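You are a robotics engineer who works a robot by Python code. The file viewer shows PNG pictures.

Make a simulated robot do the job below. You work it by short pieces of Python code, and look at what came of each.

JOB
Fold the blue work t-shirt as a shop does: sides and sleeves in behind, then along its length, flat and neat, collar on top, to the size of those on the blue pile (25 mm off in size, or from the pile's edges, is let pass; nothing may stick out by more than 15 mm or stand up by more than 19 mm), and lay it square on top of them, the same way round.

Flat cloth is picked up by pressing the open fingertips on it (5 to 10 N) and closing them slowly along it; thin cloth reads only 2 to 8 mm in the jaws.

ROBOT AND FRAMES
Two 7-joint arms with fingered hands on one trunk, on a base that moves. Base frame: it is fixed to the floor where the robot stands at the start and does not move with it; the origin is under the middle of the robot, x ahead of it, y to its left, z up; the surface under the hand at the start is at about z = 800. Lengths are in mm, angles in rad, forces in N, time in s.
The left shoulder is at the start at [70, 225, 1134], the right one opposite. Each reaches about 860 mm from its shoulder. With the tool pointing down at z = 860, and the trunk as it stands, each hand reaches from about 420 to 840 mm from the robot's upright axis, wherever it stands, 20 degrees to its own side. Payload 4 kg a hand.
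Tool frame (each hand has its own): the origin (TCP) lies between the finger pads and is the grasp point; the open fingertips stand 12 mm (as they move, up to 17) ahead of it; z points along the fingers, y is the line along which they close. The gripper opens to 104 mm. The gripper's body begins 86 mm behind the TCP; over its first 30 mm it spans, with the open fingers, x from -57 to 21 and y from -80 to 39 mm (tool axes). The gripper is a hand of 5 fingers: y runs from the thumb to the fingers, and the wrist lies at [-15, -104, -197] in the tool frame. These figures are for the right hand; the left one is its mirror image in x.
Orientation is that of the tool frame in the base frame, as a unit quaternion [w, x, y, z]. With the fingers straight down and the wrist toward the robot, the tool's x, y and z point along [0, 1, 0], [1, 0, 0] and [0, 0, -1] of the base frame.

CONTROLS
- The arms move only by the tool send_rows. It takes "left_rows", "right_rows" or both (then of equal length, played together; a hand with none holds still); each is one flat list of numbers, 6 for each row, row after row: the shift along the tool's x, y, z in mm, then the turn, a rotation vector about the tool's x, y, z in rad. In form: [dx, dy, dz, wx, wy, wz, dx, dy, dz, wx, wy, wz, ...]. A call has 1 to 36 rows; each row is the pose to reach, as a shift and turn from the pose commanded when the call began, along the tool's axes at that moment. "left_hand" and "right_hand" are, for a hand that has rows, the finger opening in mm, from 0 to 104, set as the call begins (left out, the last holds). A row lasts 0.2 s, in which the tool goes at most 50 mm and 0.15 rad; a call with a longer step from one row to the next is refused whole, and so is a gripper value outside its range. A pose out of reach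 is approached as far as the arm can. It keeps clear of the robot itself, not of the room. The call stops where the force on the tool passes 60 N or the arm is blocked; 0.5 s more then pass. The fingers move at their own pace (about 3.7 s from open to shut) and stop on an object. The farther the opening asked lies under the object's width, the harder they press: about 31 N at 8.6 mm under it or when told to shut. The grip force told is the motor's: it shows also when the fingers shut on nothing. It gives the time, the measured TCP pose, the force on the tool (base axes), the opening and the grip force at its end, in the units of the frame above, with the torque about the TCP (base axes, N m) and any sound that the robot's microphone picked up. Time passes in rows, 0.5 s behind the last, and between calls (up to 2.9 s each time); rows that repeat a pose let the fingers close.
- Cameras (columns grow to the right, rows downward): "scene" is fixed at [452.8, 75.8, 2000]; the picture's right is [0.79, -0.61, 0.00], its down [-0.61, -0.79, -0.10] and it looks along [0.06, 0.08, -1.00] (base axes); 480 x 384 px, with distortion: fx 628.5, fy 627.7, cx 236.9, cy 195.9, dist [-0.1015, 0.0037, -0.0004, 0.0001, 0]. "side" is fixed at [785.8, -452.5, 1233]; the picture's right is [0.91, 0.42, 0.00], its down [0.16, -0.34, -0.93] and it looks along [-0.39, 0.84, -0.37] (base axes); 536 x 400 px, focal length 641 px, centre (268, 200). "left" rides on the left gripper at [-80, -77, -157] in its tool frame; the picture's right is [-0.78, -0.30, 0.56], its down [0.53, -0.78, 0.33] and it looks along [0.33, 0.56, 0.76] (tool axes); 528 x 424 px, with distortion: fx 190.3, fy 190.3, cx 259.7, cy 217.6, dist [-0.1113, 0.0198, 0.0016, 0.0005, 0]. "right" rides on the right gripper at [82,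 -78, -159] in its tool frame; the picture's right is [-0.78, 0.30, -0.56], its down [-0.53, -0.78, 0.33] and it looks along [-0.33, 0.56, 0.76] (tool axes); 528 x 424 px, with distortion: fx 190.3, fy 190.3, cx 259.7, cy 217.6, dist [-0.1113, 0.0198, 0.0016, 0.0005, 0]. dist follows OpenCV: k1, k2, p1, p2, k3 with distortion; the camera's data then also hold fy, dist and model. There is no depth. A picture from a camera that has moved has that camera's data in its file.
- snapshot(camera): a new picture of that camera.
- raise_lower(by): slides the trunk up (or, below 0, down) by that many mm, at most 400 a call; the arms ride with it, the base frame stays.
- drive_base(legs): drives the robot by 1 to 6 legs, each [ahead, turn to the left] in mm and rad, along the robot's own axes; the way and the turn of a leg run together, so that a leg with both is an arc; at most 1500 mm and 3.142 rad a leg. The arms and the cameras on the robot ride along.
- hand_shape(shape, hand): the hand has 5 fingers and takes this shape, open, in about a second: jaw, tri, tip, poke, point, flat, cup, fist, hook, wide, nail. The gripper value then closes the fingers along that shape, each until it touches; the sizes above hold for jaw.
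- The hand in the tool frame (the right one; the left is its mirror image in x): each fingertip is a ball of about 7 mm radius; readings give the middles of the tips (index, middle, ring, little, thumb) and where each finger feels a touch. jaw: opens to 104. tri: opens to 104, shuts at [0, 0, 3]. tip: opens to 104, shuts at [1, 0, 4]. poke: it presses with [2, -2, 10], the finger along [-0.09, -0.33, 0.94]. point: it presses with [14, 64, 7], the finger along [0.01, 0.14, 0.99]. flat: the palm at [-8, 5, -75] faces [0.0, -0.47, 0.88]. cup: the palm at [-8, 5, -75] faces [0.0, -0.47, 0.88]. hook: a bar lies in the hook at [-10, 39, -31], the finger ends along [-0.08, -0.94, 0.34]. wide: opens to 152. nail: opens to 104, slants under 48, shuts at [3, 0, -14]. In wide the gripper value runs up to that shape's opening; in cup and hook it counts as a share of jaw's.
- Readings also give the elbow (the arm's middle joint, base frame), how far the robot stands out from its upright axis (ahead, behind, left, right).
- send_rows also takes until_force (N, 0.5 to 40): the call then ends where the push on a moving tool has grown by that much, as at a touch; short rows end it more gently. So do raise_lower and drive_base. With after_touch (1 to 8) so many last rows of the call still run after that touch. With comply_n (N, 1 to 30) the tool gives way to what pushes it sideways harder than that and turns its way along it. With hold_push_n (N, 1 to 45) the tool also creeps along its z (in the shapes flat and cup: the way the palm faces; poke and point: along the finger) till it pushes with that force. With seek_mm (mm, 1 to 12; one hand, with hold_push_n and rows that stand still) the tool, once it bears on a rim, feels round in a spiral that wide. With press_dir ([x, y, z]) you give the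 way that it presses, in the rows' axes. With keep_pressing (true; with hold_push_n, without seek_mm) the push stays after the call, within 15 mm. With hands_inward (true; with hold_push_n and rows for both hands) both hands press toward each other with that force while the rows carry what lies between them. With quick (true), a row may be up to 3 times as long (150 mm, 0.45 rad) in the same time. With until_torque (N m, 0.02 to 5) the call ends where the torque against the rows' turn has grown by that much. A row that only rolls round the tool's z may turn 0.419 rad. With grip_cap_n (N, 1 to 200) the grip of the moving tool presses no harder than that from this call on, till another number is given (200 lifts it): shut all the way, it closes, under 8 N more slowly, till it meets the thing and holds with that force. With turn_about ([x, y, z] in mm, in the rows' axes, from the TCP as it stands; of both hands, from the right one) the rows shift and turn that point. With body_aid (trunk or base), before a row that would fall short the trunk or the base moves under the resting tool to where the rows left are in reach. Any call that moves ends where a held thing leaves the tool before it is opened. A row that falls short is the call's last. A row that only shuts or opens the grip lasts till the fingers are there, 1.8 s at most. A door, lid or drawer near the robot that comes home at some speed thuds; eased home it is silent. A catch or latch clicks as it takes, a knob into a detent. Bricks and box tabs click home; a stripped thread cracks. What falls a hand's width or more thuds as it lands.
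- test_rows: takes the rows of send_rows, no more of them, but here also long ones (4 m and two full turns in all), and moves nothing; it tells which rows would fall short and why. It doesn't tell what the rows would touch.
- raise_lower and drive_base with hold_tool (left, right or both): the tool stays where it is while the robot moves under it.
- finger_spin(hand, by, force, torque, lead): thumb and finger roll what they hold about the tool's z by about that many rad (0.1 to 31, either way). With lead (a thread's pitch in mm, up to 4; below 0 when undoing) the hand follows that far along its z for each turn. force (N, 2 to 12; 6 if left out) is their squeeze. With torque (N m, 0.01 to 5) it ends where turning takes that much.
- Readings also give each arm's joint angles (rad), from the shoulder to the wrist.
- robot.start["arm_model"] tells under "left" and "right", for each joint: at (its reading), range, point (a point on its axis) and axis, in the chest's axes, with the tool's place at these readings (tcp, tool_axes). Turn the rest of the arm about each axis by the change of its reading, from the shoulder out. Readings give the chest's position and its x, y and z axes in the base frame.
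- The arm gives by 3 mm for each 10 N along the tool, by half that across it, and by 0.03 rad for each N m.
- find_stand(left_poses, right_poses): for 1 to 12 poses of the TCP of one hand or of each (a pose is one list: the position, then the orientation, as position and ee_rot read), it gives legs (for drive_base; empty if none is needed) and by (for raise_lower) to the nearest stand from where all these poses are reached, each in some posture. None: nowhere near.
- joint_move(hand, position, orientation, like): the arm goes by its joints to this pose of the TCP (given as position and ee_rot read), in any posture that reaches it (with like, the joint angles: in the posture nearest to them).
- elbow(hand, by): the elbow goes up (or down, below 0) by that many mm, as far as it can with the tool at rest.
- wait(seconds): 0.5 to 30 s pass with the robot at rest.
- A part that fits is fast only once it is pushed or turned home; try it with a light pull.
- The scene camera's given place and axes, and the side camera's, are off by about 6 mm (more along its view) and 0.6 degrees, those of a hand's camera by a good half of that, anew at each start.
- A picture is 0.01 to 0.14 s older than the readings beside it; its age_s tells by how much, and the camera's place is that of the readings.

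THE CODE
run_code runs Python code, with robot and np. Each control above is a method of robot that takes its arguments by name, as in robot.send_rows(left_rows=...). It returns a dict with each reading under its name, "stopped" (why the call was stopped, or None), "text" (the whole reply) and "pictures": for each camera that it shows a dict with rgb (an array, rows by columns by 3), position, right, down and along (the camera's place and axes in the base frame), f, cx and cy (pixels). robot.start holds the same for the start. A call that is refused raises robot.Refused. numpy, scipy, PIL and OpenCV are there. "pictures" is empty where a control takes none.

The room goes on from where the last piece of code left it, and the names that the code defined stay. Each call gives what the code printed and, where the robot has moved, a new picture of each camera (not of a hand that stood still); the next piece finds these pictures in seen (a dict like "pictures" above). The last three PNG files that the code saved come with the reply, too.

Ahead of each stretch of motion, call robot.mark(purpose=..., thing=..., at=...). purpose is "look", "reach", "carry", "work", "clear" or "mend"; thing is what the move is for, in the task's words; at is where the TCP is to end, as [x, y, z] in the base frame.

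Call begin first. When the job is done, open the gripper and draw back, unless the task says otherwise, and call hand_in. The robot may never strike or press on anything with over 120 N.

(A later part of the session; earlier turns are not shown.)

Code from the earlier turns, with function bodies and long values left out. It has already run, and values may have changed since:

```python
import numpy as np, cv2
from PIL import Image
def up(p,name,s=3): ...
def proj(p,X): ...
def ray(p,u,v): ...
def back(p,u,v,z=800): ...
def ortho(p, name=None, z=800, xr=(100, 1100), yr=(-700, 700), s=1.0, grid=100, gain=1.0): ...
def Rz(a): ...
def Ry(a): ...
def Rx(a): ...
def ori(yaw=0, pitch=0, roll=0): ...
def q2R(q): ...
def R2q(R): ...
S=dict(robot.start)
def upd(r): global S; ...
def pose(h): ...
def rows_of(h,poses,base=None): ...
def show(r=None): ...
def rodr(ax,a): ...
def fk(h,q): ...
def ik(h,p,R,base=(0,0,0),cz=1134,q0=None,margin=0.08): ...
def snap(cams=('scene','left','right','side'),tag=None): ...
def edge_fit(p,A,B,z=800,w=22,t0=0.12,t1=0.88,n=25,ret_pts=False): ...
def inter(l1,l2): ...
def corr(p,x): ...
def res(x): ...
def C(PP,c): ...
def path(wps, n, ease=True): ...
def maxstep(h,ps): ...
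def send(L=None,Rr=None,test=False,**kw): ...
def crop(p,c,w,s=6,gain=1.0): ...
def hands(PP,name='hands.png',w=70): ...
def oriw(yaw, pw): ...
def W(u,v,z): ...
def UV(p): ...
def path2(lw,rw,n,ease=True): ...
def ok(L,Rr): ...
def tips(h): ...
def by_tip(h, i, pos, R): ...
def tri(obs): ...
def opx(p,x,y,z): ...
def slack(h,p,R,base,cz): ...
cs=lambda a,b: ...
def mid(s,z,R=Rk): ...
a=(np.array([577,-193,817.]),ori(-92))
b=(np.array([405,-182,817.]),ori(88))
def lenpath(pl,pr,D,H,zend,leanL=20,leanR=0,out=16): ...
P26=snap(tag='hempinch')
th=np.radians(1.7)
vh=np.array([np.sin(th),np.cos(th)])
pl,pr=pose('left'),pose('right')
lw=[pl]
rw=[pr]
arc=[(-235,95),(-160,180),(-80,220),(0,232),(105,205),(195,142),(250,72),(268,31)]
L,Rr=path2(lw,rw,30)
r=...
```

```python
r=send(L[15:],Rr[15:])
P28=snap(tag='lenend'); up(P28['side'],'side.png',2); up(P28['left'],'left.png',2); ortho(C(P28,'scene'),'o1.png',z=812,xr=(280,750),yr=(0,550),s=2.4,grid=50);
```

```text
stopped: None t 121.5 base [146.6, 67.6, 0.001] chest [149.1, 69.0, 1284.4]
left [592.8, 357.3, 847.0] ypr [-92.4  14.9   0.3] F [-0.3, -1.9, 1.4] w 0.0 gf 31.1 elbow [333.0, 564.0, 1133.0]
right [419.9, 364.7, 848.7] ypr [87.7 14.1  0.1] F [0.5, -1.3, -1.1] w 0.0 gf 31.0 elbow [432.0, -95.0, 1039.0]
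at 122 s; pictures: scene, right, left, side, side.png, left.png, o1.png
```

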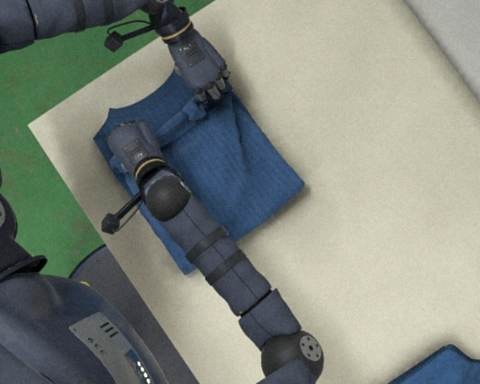

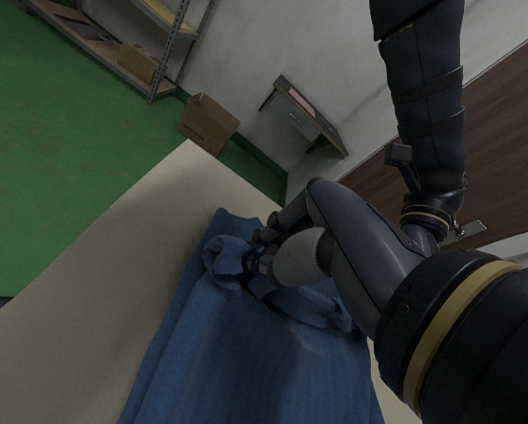

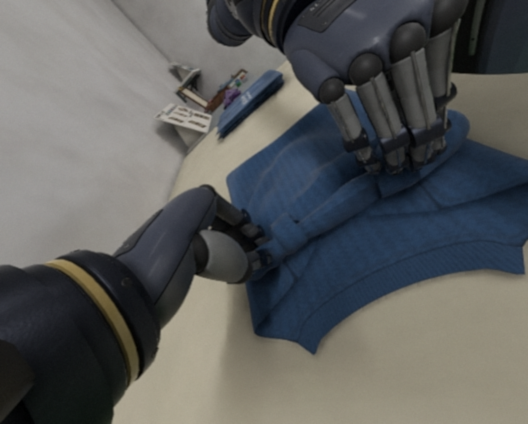

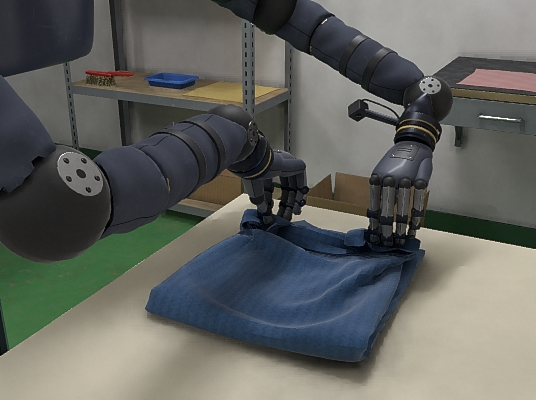

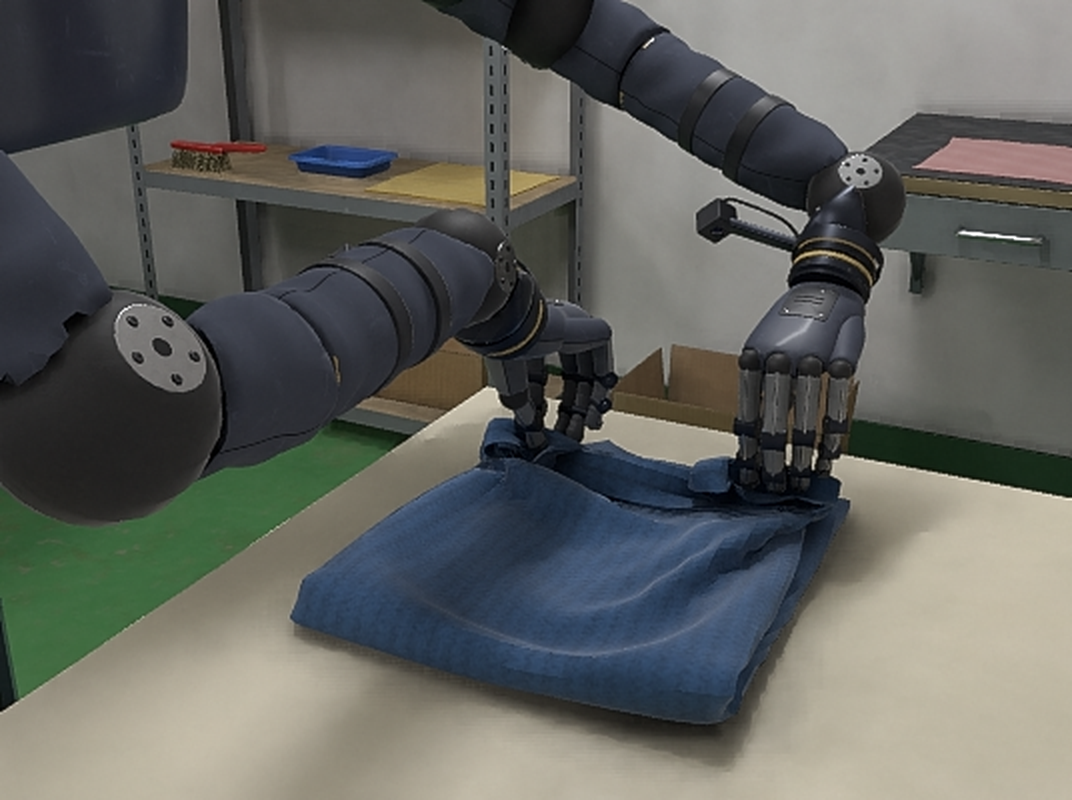

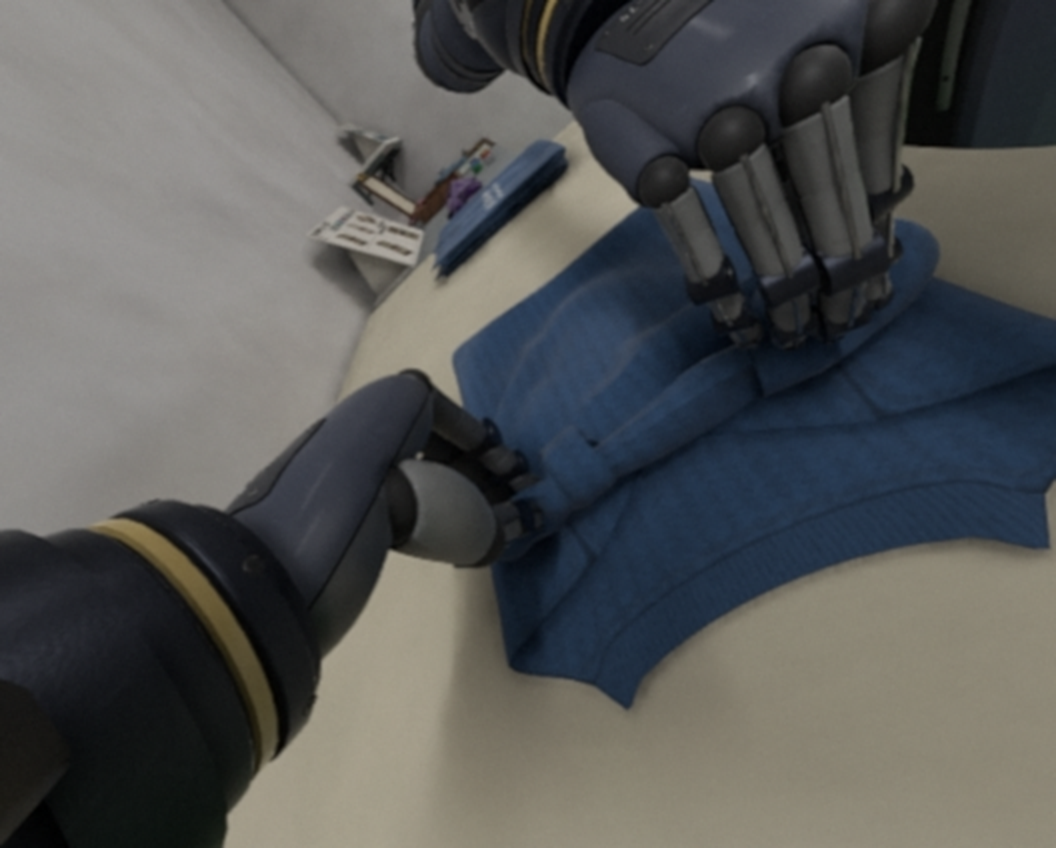

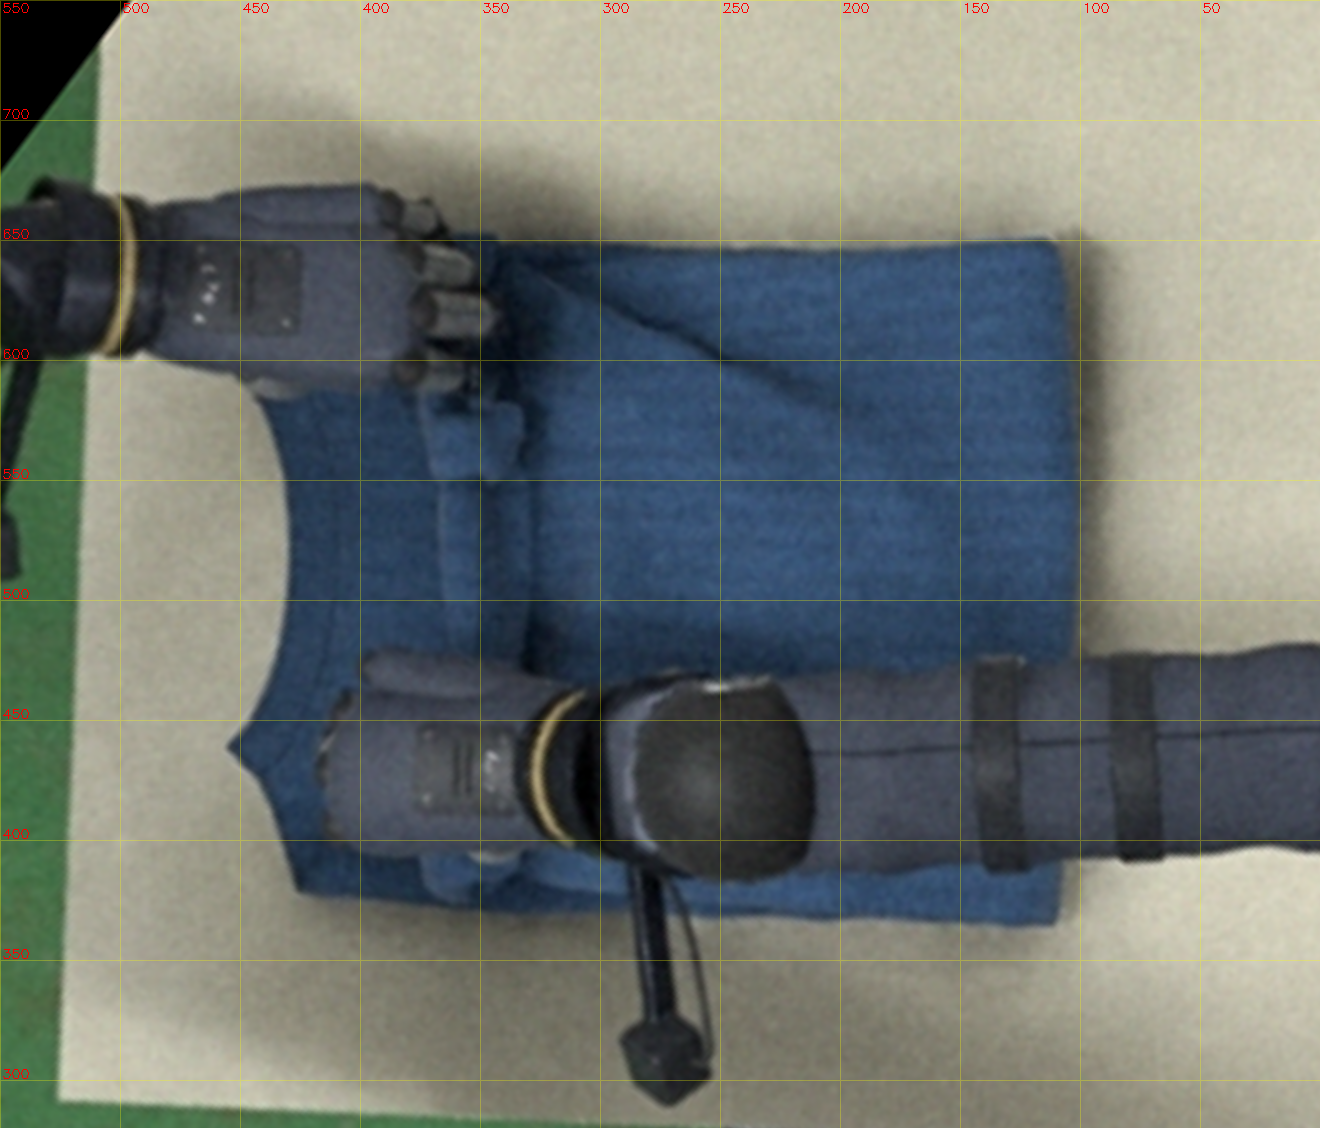

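```python
L=path([pose('left'),((593,360,840),ori(-92,5))],3); Rr=path([pose('right'),((419,366,840),ori(88,14))],3)
r=send(L,Rr)
robot.mark(purpose='clear',thing='hem of the blue work t-shirt',at=[593,355,862])
L=[pose('left')]*2+path([pose('left'),((593,360,846),ori(-92,0)),((593,352,866),ori(-92,-15))],9,ease=False)
Rr=[pose('right')]*2+path([pose('right'),((418,366,846),ori(88,16)),((416,358,870),ori(88,24))],9,ease=False)
if ok(L,Rr):
    r=send(L,Rr,left_hand=60,right_hand=60); print(tips('left'),tips('right'))
    P29=snap(tag='hemrel'); Image.fromarray(P29['side']['rgb']).crop((200,160,450,300)).resize((1500,840),Image.LANCZOS).save('c.png'); hands(P29,w=110); ortho(C(P29,'scene'),'o1.png',z=825,xr=(280,750),yr=(0,550),s=2.4,grid=50);
```

```text
stopped: None t 122.8 base [146.6, 67.6, 0.001] chest [149.0, 68.9, 1284.4]
left [593.5, 359.6, 840.3] ypr [-91.8   5.4  -0.1] F [-2.2, -1.8, -0.5] w 0.0 gf 31.1 elbow [339.0, 569.0, 1146.0]
right [419.2, 366.1, 840.5] ypr [88.2 14.1 -0. ] F [0.3, -0.4, 0.0] w 0.0 gf 30.9 elbow [421.0, -93.0, 1030.0]
['every row is in reach'] [(np.float64(4.0), 0.04), (np.float64(3.8), 0.019)]
stopped: None t 126.4 base [146.6, 67.6, 0.001] chest [149.2, 68.7, 1284.4]
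left [593.2, 351.8, 865.6] ypr [-91.7 -15.2   0.1] F [0.1, -1.5, 0.1] w 58.9 gf 0.2 elbow [360.0, 568.0, 1164.0]
right [415.9, 357.7, 870.1] ypr [88.2 24.   0. ] F [0.3, -1.8, -0.5] w 59.4 gf 0.0 elbow [414.0, -128.0, 1019.0]
[[585.8 317.2 852.3]
 [602.9 317.  852.4]
 [618.7 314.  855.3]
 [634.7 310.  866.5]
 [594.5 389.7 872.9]] [[410.2 392.8 881.9]
 [427.7 392.9 882. ]
 [444.3 390.4 885.2]
 [459.1 386.3 896.8]
 [414.5 323.8 852. ]]
at 127 s; pictures: scene, right, left, side, c.png, o1.png
```

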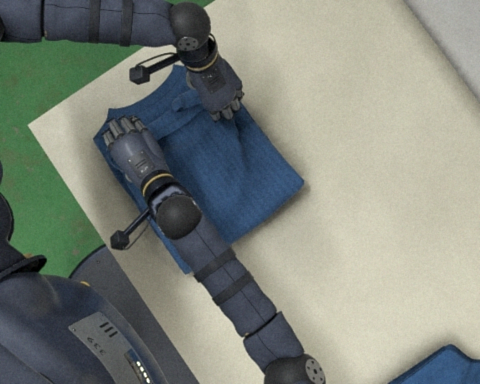

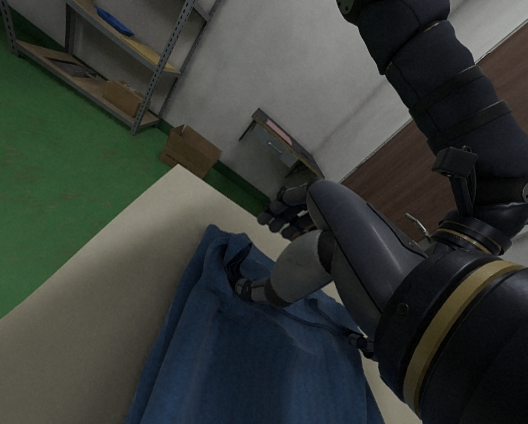

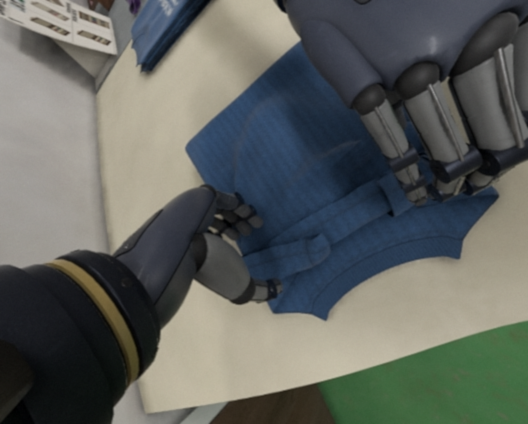

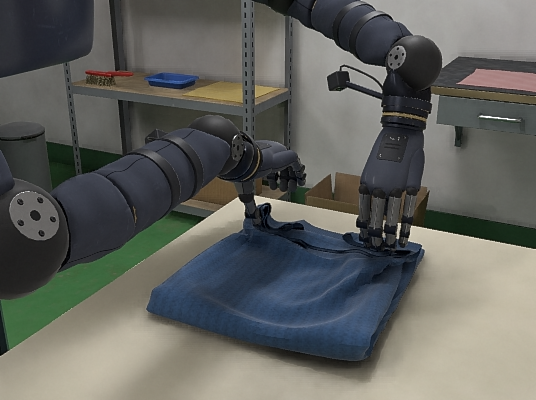

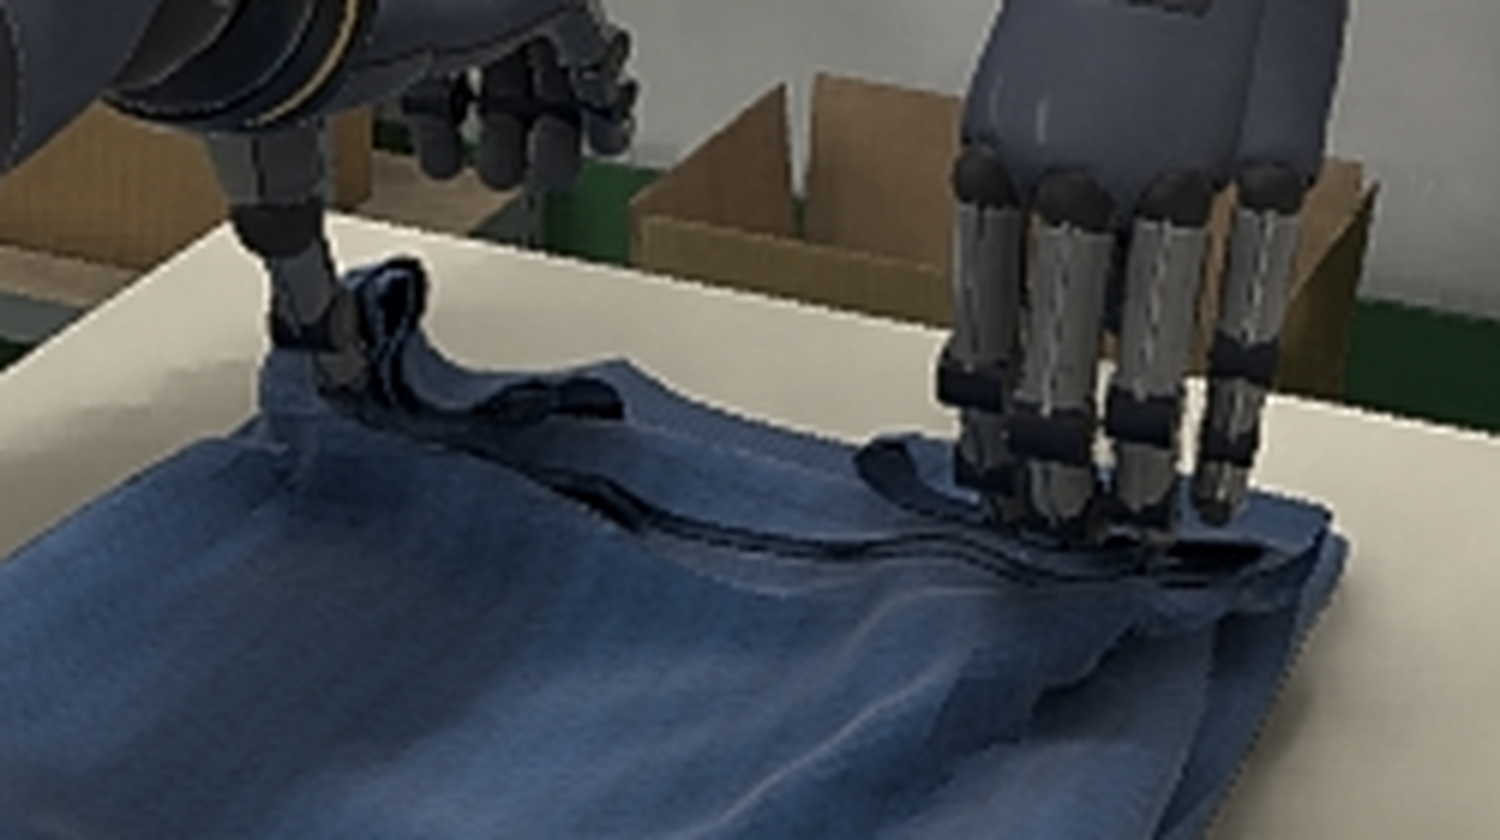

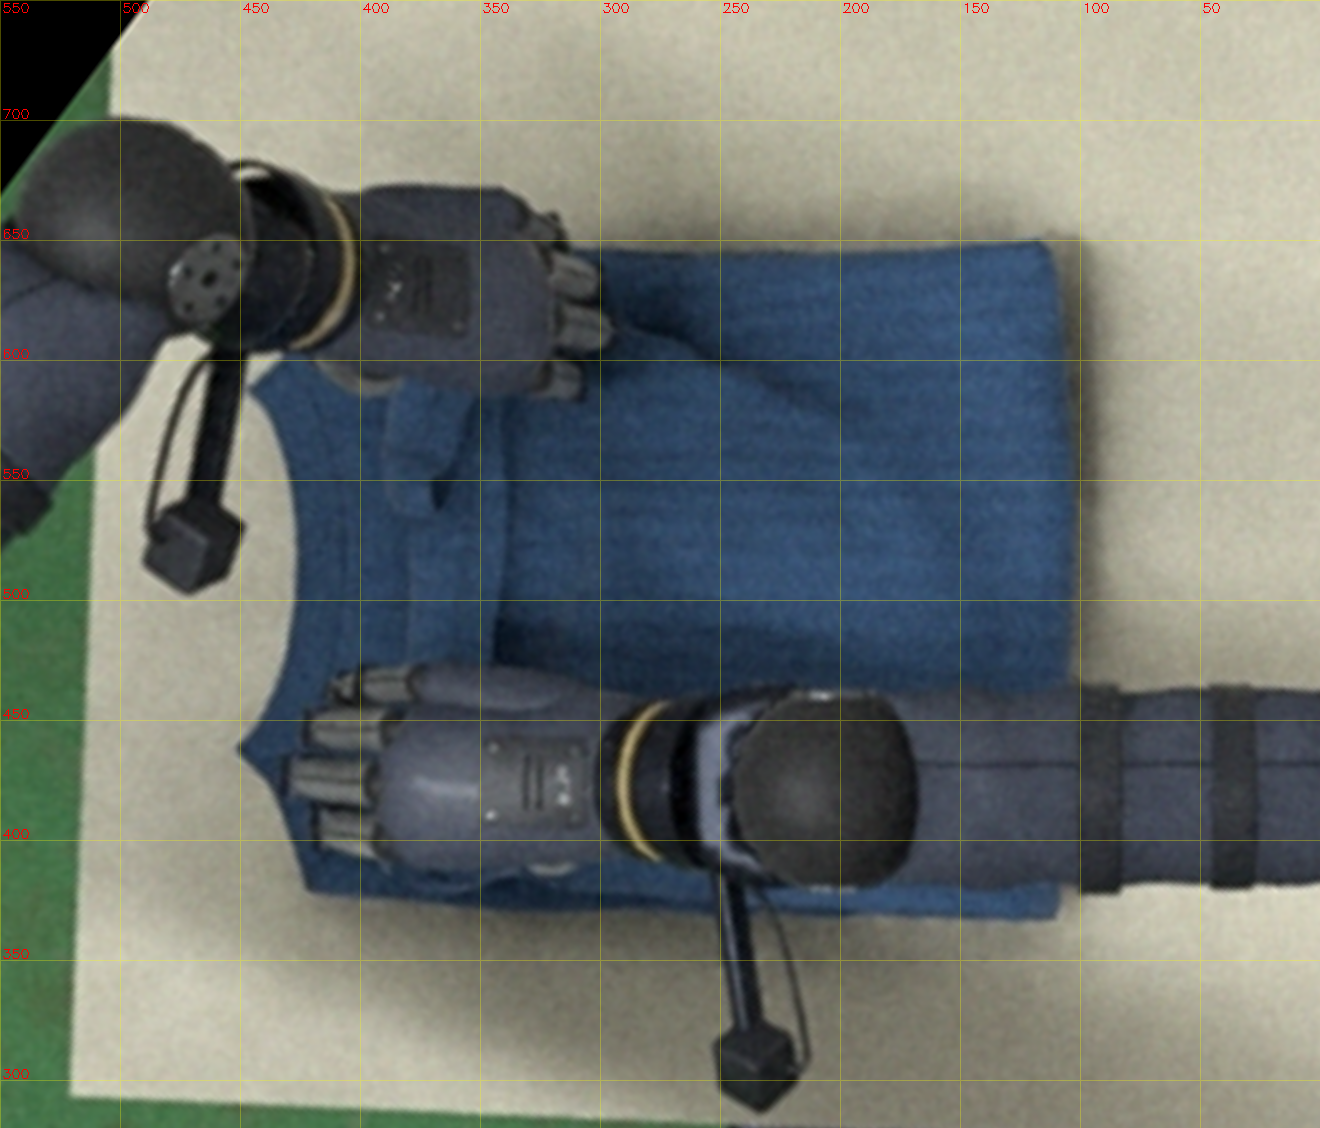

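```python
sd=C(P29,'side'); lf=C(P29,'left'); sc=C(P29,'scene'); rt=C(P29,'right')
ortho(lf,'a.png',z=825,xr=(350,680),yr=(240,470),s=3.6,grid=50,gain=1.8)
Image.fromarray(crop(P29['right'],(250,275),65,8,2.6)).save('b.png')
cs=lambda a,b:(200+a/6-.5,160+b/6-.5)
def aty(p,uv,y): d=ray(p,*uv); return np.round(p['position']+d*(y-p['position'][1])/d[1])
for nm,q,y in (('edge mid',(760,548),341),('below mid',(760,590),338),('edge far',(1050,575),340),('far corner',(1300,570),345),('edge near',(480,450),342),('loop top',(400,258),365),('loop base',(400,420),345),('flap corner near',(615,405),375),('flap corner far',(880,455),372)):
    print(nm,aty(sd,cs(*q),y))
print('far flap corner',tri([(sd,cs(885,460)),(sc,opx(sc,543,368,825))]))
```

```text
edge mid [520. 341. 816.]
below mid [522. 338. 806.]
edge far [592. 340. 824.]
far corner [648. 345. 835.]
edge near [446. 342. 827.]
loop top [414. 365. 864.]
loop base [423. 345. 830.]
flap corner near [469. 375. 830.]
flap corner far [540. 372. 831.]
far flap corner (array([542.6, 366.2, 833. ]), [0.2, 0.2])
at 127 s; pictures: a.png, b.png
```

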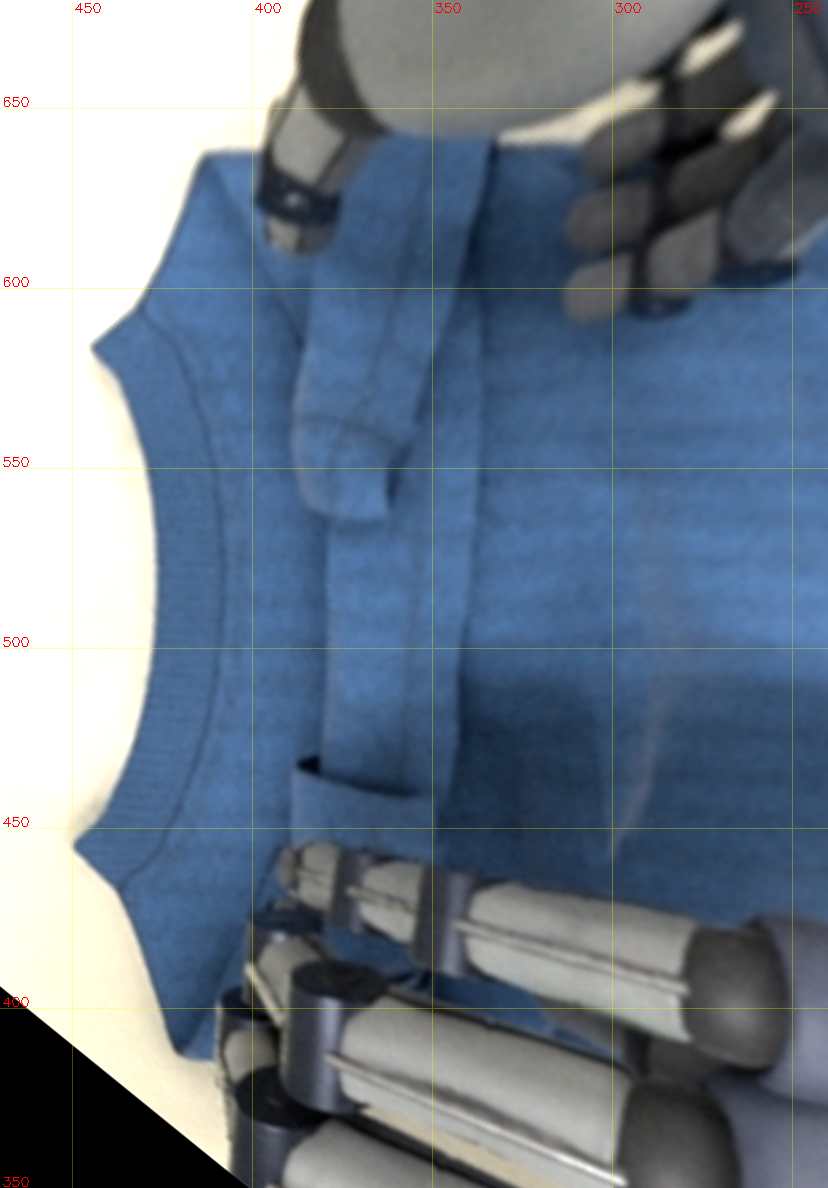

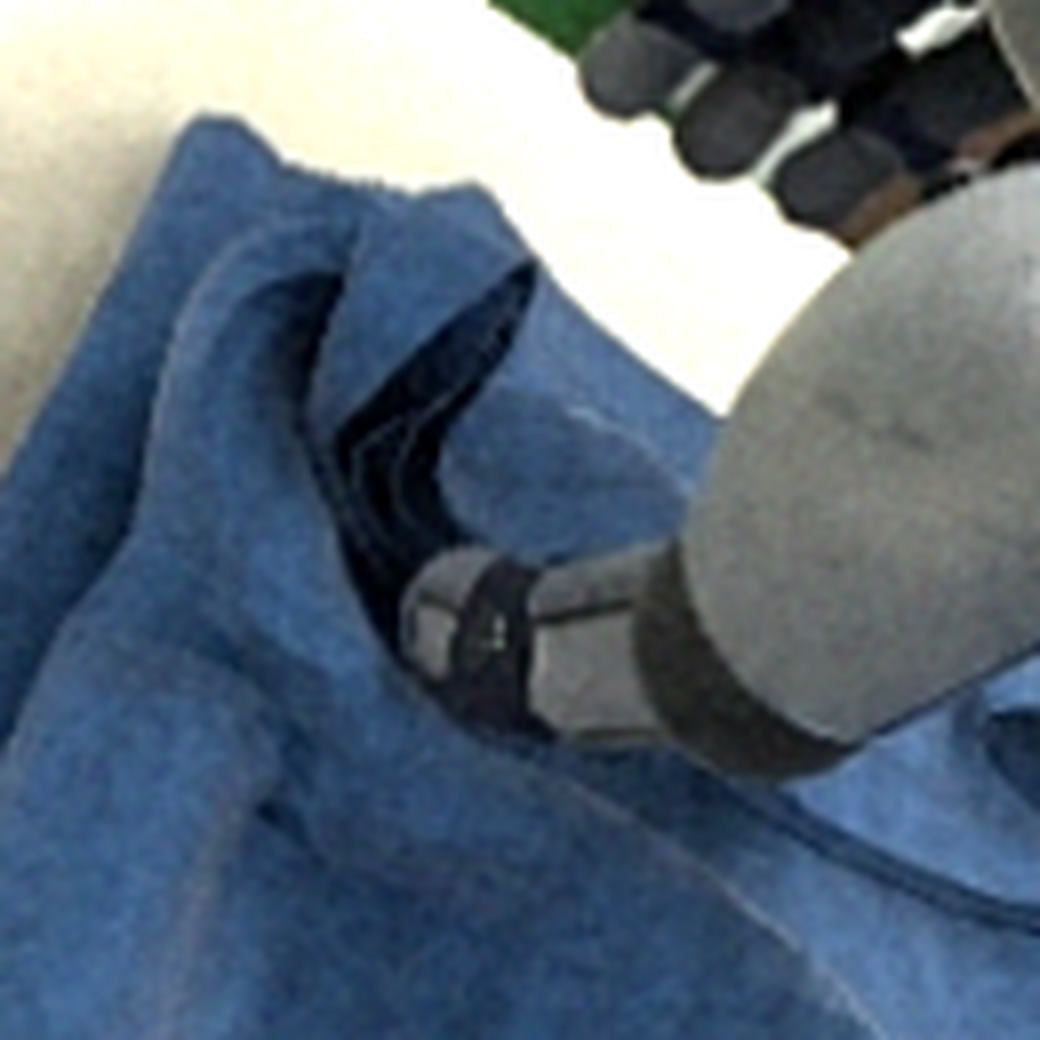

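```python
cr=lambda a,b:(185+a/8-.5,210+b/8-.5)
print('loop top',tri([(sd,cs(412,262)),(rt,cr(532,265))]))
print('loop outer mid',tri([(sd,cs(362,310)),(rt,cr(335,445))]))
print('loop inner mid',tri([(sd,cs(402,350)),(rt,cr(442,470))]))
print('far corner edge',tri([(sd,cs(1290,555)),(lf,opx(lf,641,332,825))]))
print('far flap edge',tri([(sd,cs(1170,545)),(lf,opx(lf,618,339,825))]))
print('opening far',aty(sd,cs(1210,552),340),'surface',aty(sd,cs(1150,600),325),aty(sd,cs(1020,600),325))
Image.fromarray(P29['side']['rgb']).crop((335,220,435,290)).resize((1400,980),Image.LANCZOS).point(lambda v:min(255,int(v*1.6))).save('c.png')
Image.fromarray(crop(P29['right'],(340,335),45,11,2.8)).save('b.png')
```

```text
loop top (array([412.5, 376.3, 859.7]), [0.9, 0.9])
loop outer mid (array([402.4, 354.9, 845.6]), [7.7, 7.7])
loop inner mid (array([416.4, 357.5, 840.6]), [2.2, 2.2])
far corner edge (array([640.7, 337.3, 838.3]), [6.9, 6.9])
far flap edge (array([616. , 342.2, 835.2]), [2.9, 2.9])
opening far [628. 340. 838.] surface [619. 325. 831.] [589. 325. 824.]
at 127 s; pictures: c.png, b.png
```

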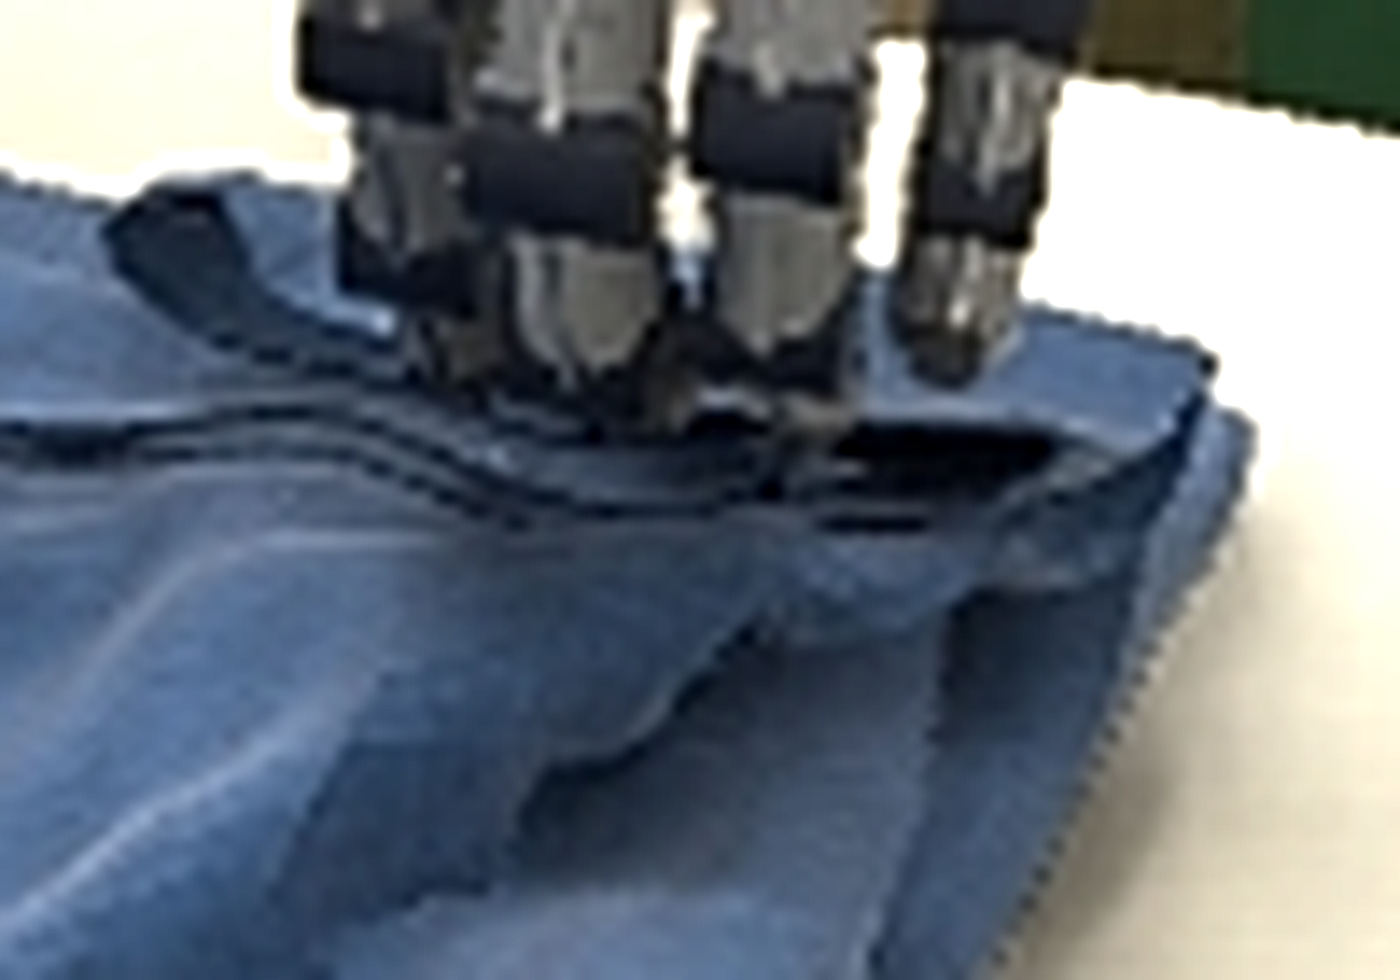

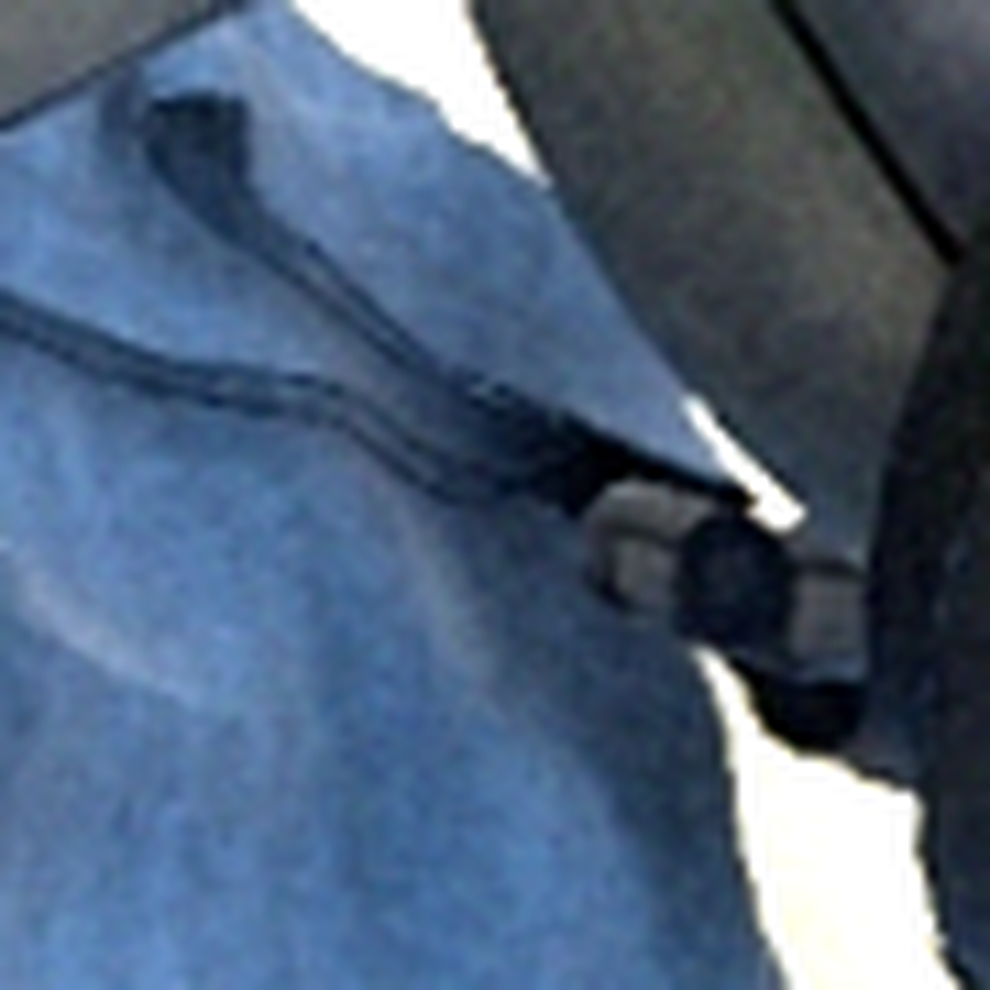

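```python
robot.mark(purpose='work',thing='hem of the blue work t-shirt: flip its edge flat',at=[612,470,885])
lp=[(619,320,837,-22),(621,344,834,-25),(622,362,842,-25),(623,382,848,-25),(624,405,845,-25),(625,424,840,-25),(625,436,852,-25),(622,434,876,-20)]
rp=[(412,330,842,30),(411,350,839,33),(409,368,843,35),(405,386,846,37),(400,404,843,39),(396,420,839,41),(395,428,850,42),(398,420,874,40)]
lw=[pose('left')]+[by_tip('left',1,q[:3],ori(-92,q[3])) for q in lp]
rw=[pose('right')]+[by_tip('right',4,q[:3],ori(88,q[3])) for q in rp]
L,Rr=path2(lw,rw,24,ease=False)
if ok(L,Rr):
    r=send(L[:12],Rr[:12]); print(tips('left')[1],tips('right')[4])
    P30=snap(tag='hook1'); Image.fromarray(P30['side']['rgb']).crop((140,160,450,380)).resize((1395,990),Image.LANCZOS).save('c.png'); hands(P30,w=90); ortho(C(P30,'scene'),'o1.png',z=818,xr=(280,750),yr=(0,550),s=2.4,grid=50);
```

```text
["right hand would fall short: row 17, 18, 19, 20, 21, 22, 23, 24 (row 17: the arm would meet the robot's body; short by 6.0 mm and 0.017 rad; another posture of the arm reaches the last pose; with body_aid the robot looks for a place from which the rows are in reach)"] [(np.float64(9.1), 0.036), (np.float64(8.7), 0.031)]
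at 127 s; pictures: scene, side
```

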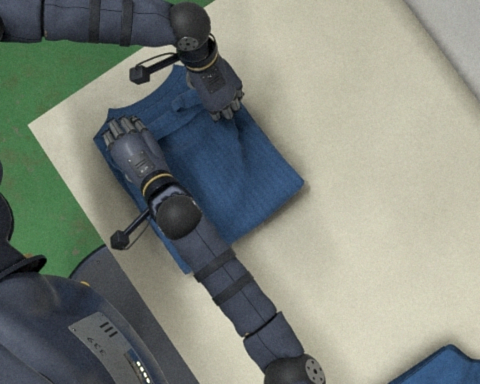

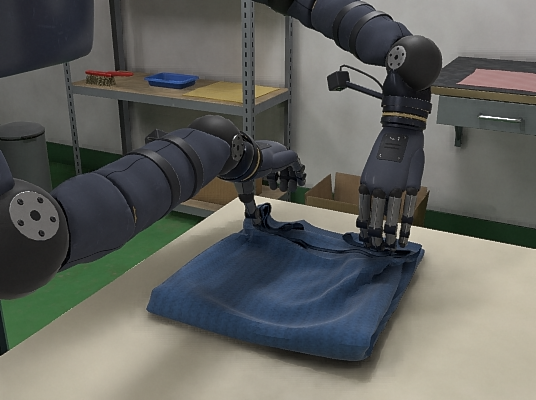

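```python
rp=[(412,330,842,30,92),(411,350,839,33,97),(409,368,843,35,102),(405,386,846,37,106),(400,402,843,39,110),(396,416,839,41,112),(395,422,850,42,112),(398,410,874,40,110)]
rw=[pose('right')]+[by_tip('right',4,q[:3],ori(q[4],q[3])) for q in rp]
L,Rr=path2(lw,rw,24,ease=False)
if ok(L,Rr):
    r=send(L[:12],Rr[:12]); print(tips('left')[1],tips('right')[4])
    P30=snap(tag='hook1'); Image.fromarray(P30['side']['rgb']).crop((140,160,450,380)).resize((1395,990),Image.LANCZOS).save('c.png'); hands(P30,w=90); ortho(C(P30,'scene'),'o1.png',z=818,xr=(280,750),yr=(0,550),s=2.4,grid=50);
```

```text
["right hand would fall short: row 15, 16, 17, 18, 19, 20, 21, 22, 23, 24 (row 15: the arm would meet the robot's body; short by 4.0 mm and 0.017 rad; the last pose is in reach with the trunk moved by -50.0 mm; with body_aid the robot looks for a place from which the rows are in reach)"] [(np.float64(9.2), 0.035), (np.float64(9.1), 0.036)]
at 127 s; pictures: scene, side
```

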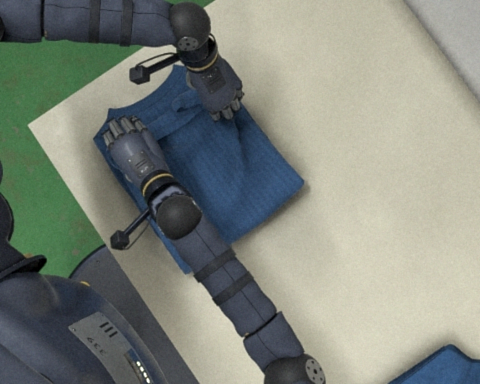

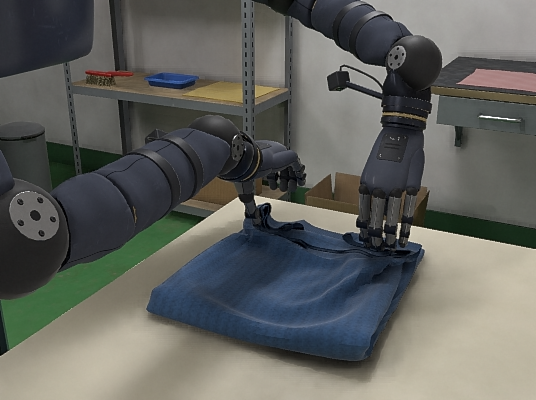

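```python
def rstroke(yaw,pe,yend,thumb=None):
    rp=[(412,330,842,0.3),(411,350,839,0.5),(409,368,843,0.7),(405,386,846,0.85),(400,402,843,1),(396,yend-5,840,1),(395,yend,850,1),(398,yend-14,874,1)]
    tt=np.array(S['right_fingertips'][4] if thumb is None else thumb); out=[pose('right')]
    for q in rp:
        R=ori(88+(yaw-88)*q[3],24+(pe-24)*q[3]); out.append((np.array(q[:3],float)-R@tt,R))
    return out
for yaw,pe,thumb in ((78,40,None),(78,50,None),(85,45,(0,-23,3)),(75,45,(0,-23,3))):
    L,Rr=path2(lw,rstroke(yaw,pe,422,thumb),24,ease=False); print(yaw,pe,thumb,end=' '); ok(L,Rr)
```

```text
78 40 None ["right hand would fall short: row 17, 18, 19, 20, 21, 22 (row 17: the arm would meet the robot's body; short by 7.0 mm and 0.0 rad; the last pose is in reach with the trunk moved by -50.0 mm; with body_aid the robot looks for a place from which the rows are in reach)"] [(np.float64(9.2), 0.037), (np.float64(9.7), 0.031)]
78 50 None ["right hand would fall short: row 17, 18, 19, 20, 21, 22 (row 17: the arm would meet the robot's body; short by 6.0 mm and 0.0 rad; the last pose is in reach with the trunk moved by -100.0 mm; with body_aid the robot looks for a place from which the rows are in reach)"] [(np.float64(9.3), 0.031), (np.float64(10.0), 0.038)]
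85 45 (0, -23, 3) ['every row is in reach'] [(np.float64(9.2), 0.037), (np.float64(9.7), 0.034)]
75 45 (0, -23, 3) ["right hand would fall short: row 18, 19, 20, 21 (row 18: the arm would meet the robot's body; short by 4.0 mm and 0.0 rad; the last pose is in reach with the trunk moved by -50.0 mm; with body_aid the robot looks for a place from which the rows are in reach)"] [(np.float64(9.4), 0.034), (np.float64(9.8), 0.037)]
at 127 s; pictures: scene, side
```

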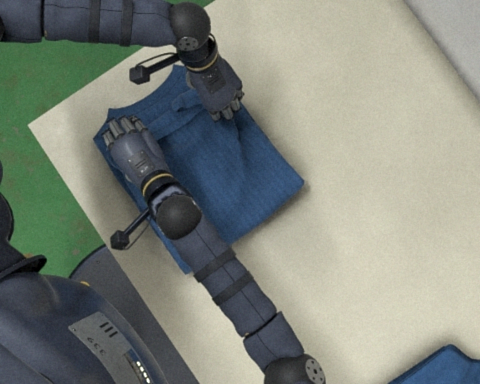

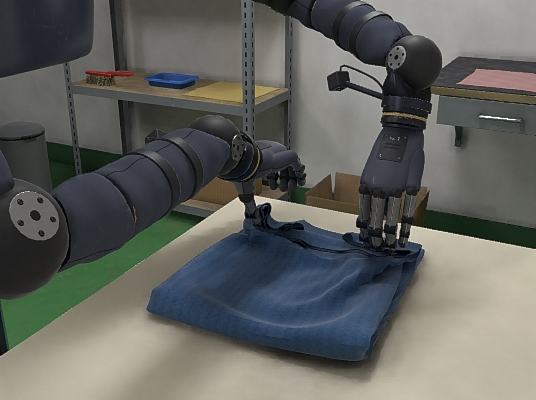

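```python
L,Rr=path2(lw,rstroke(85,45,422,(0,-23,3)),24,ease=False)
r=send(L[:13],Rr[:13],right_hand=32); print(tips('left')[1],tips('right')[4])
P30=snap(tag='hook1'); Image.fromarray(P30['side']['rgb']).crop((140,160,450,380)).resize((1395,990),Image.LANCZOS).save('c.png'); hands(P30,w=90); ortho(C(P30,'scene'),'o1.png',z=818,xr=(280,750),yr=(0,550),s=2.4,grid=50);
```

```text
stopped: None t 129.5 base [146.6, 67.6, 0.001] chest [149.3, 69.3, 1284.4]
left [613.5, 422.2, 865.5] ypr [-92.4 -24.8  -0.2] F [-0.1, -2.5, -1.3] w 58.9 gf 0.1 elbow [364.0, 569.0, 1173.1]
right [405.2, 406.7, 862.7] ypr [85.2 42.5 -0.1] F [0.1, -2.3, -0.9] w 31.3 gf 0.0 elbow [367.0, -108.0, 993.0]
[622.9 390.  846.7] [405.5 390.8 844. ]
at 130 s; pictures: scene, right, left, side, c.png, hands.png, o1.png
```

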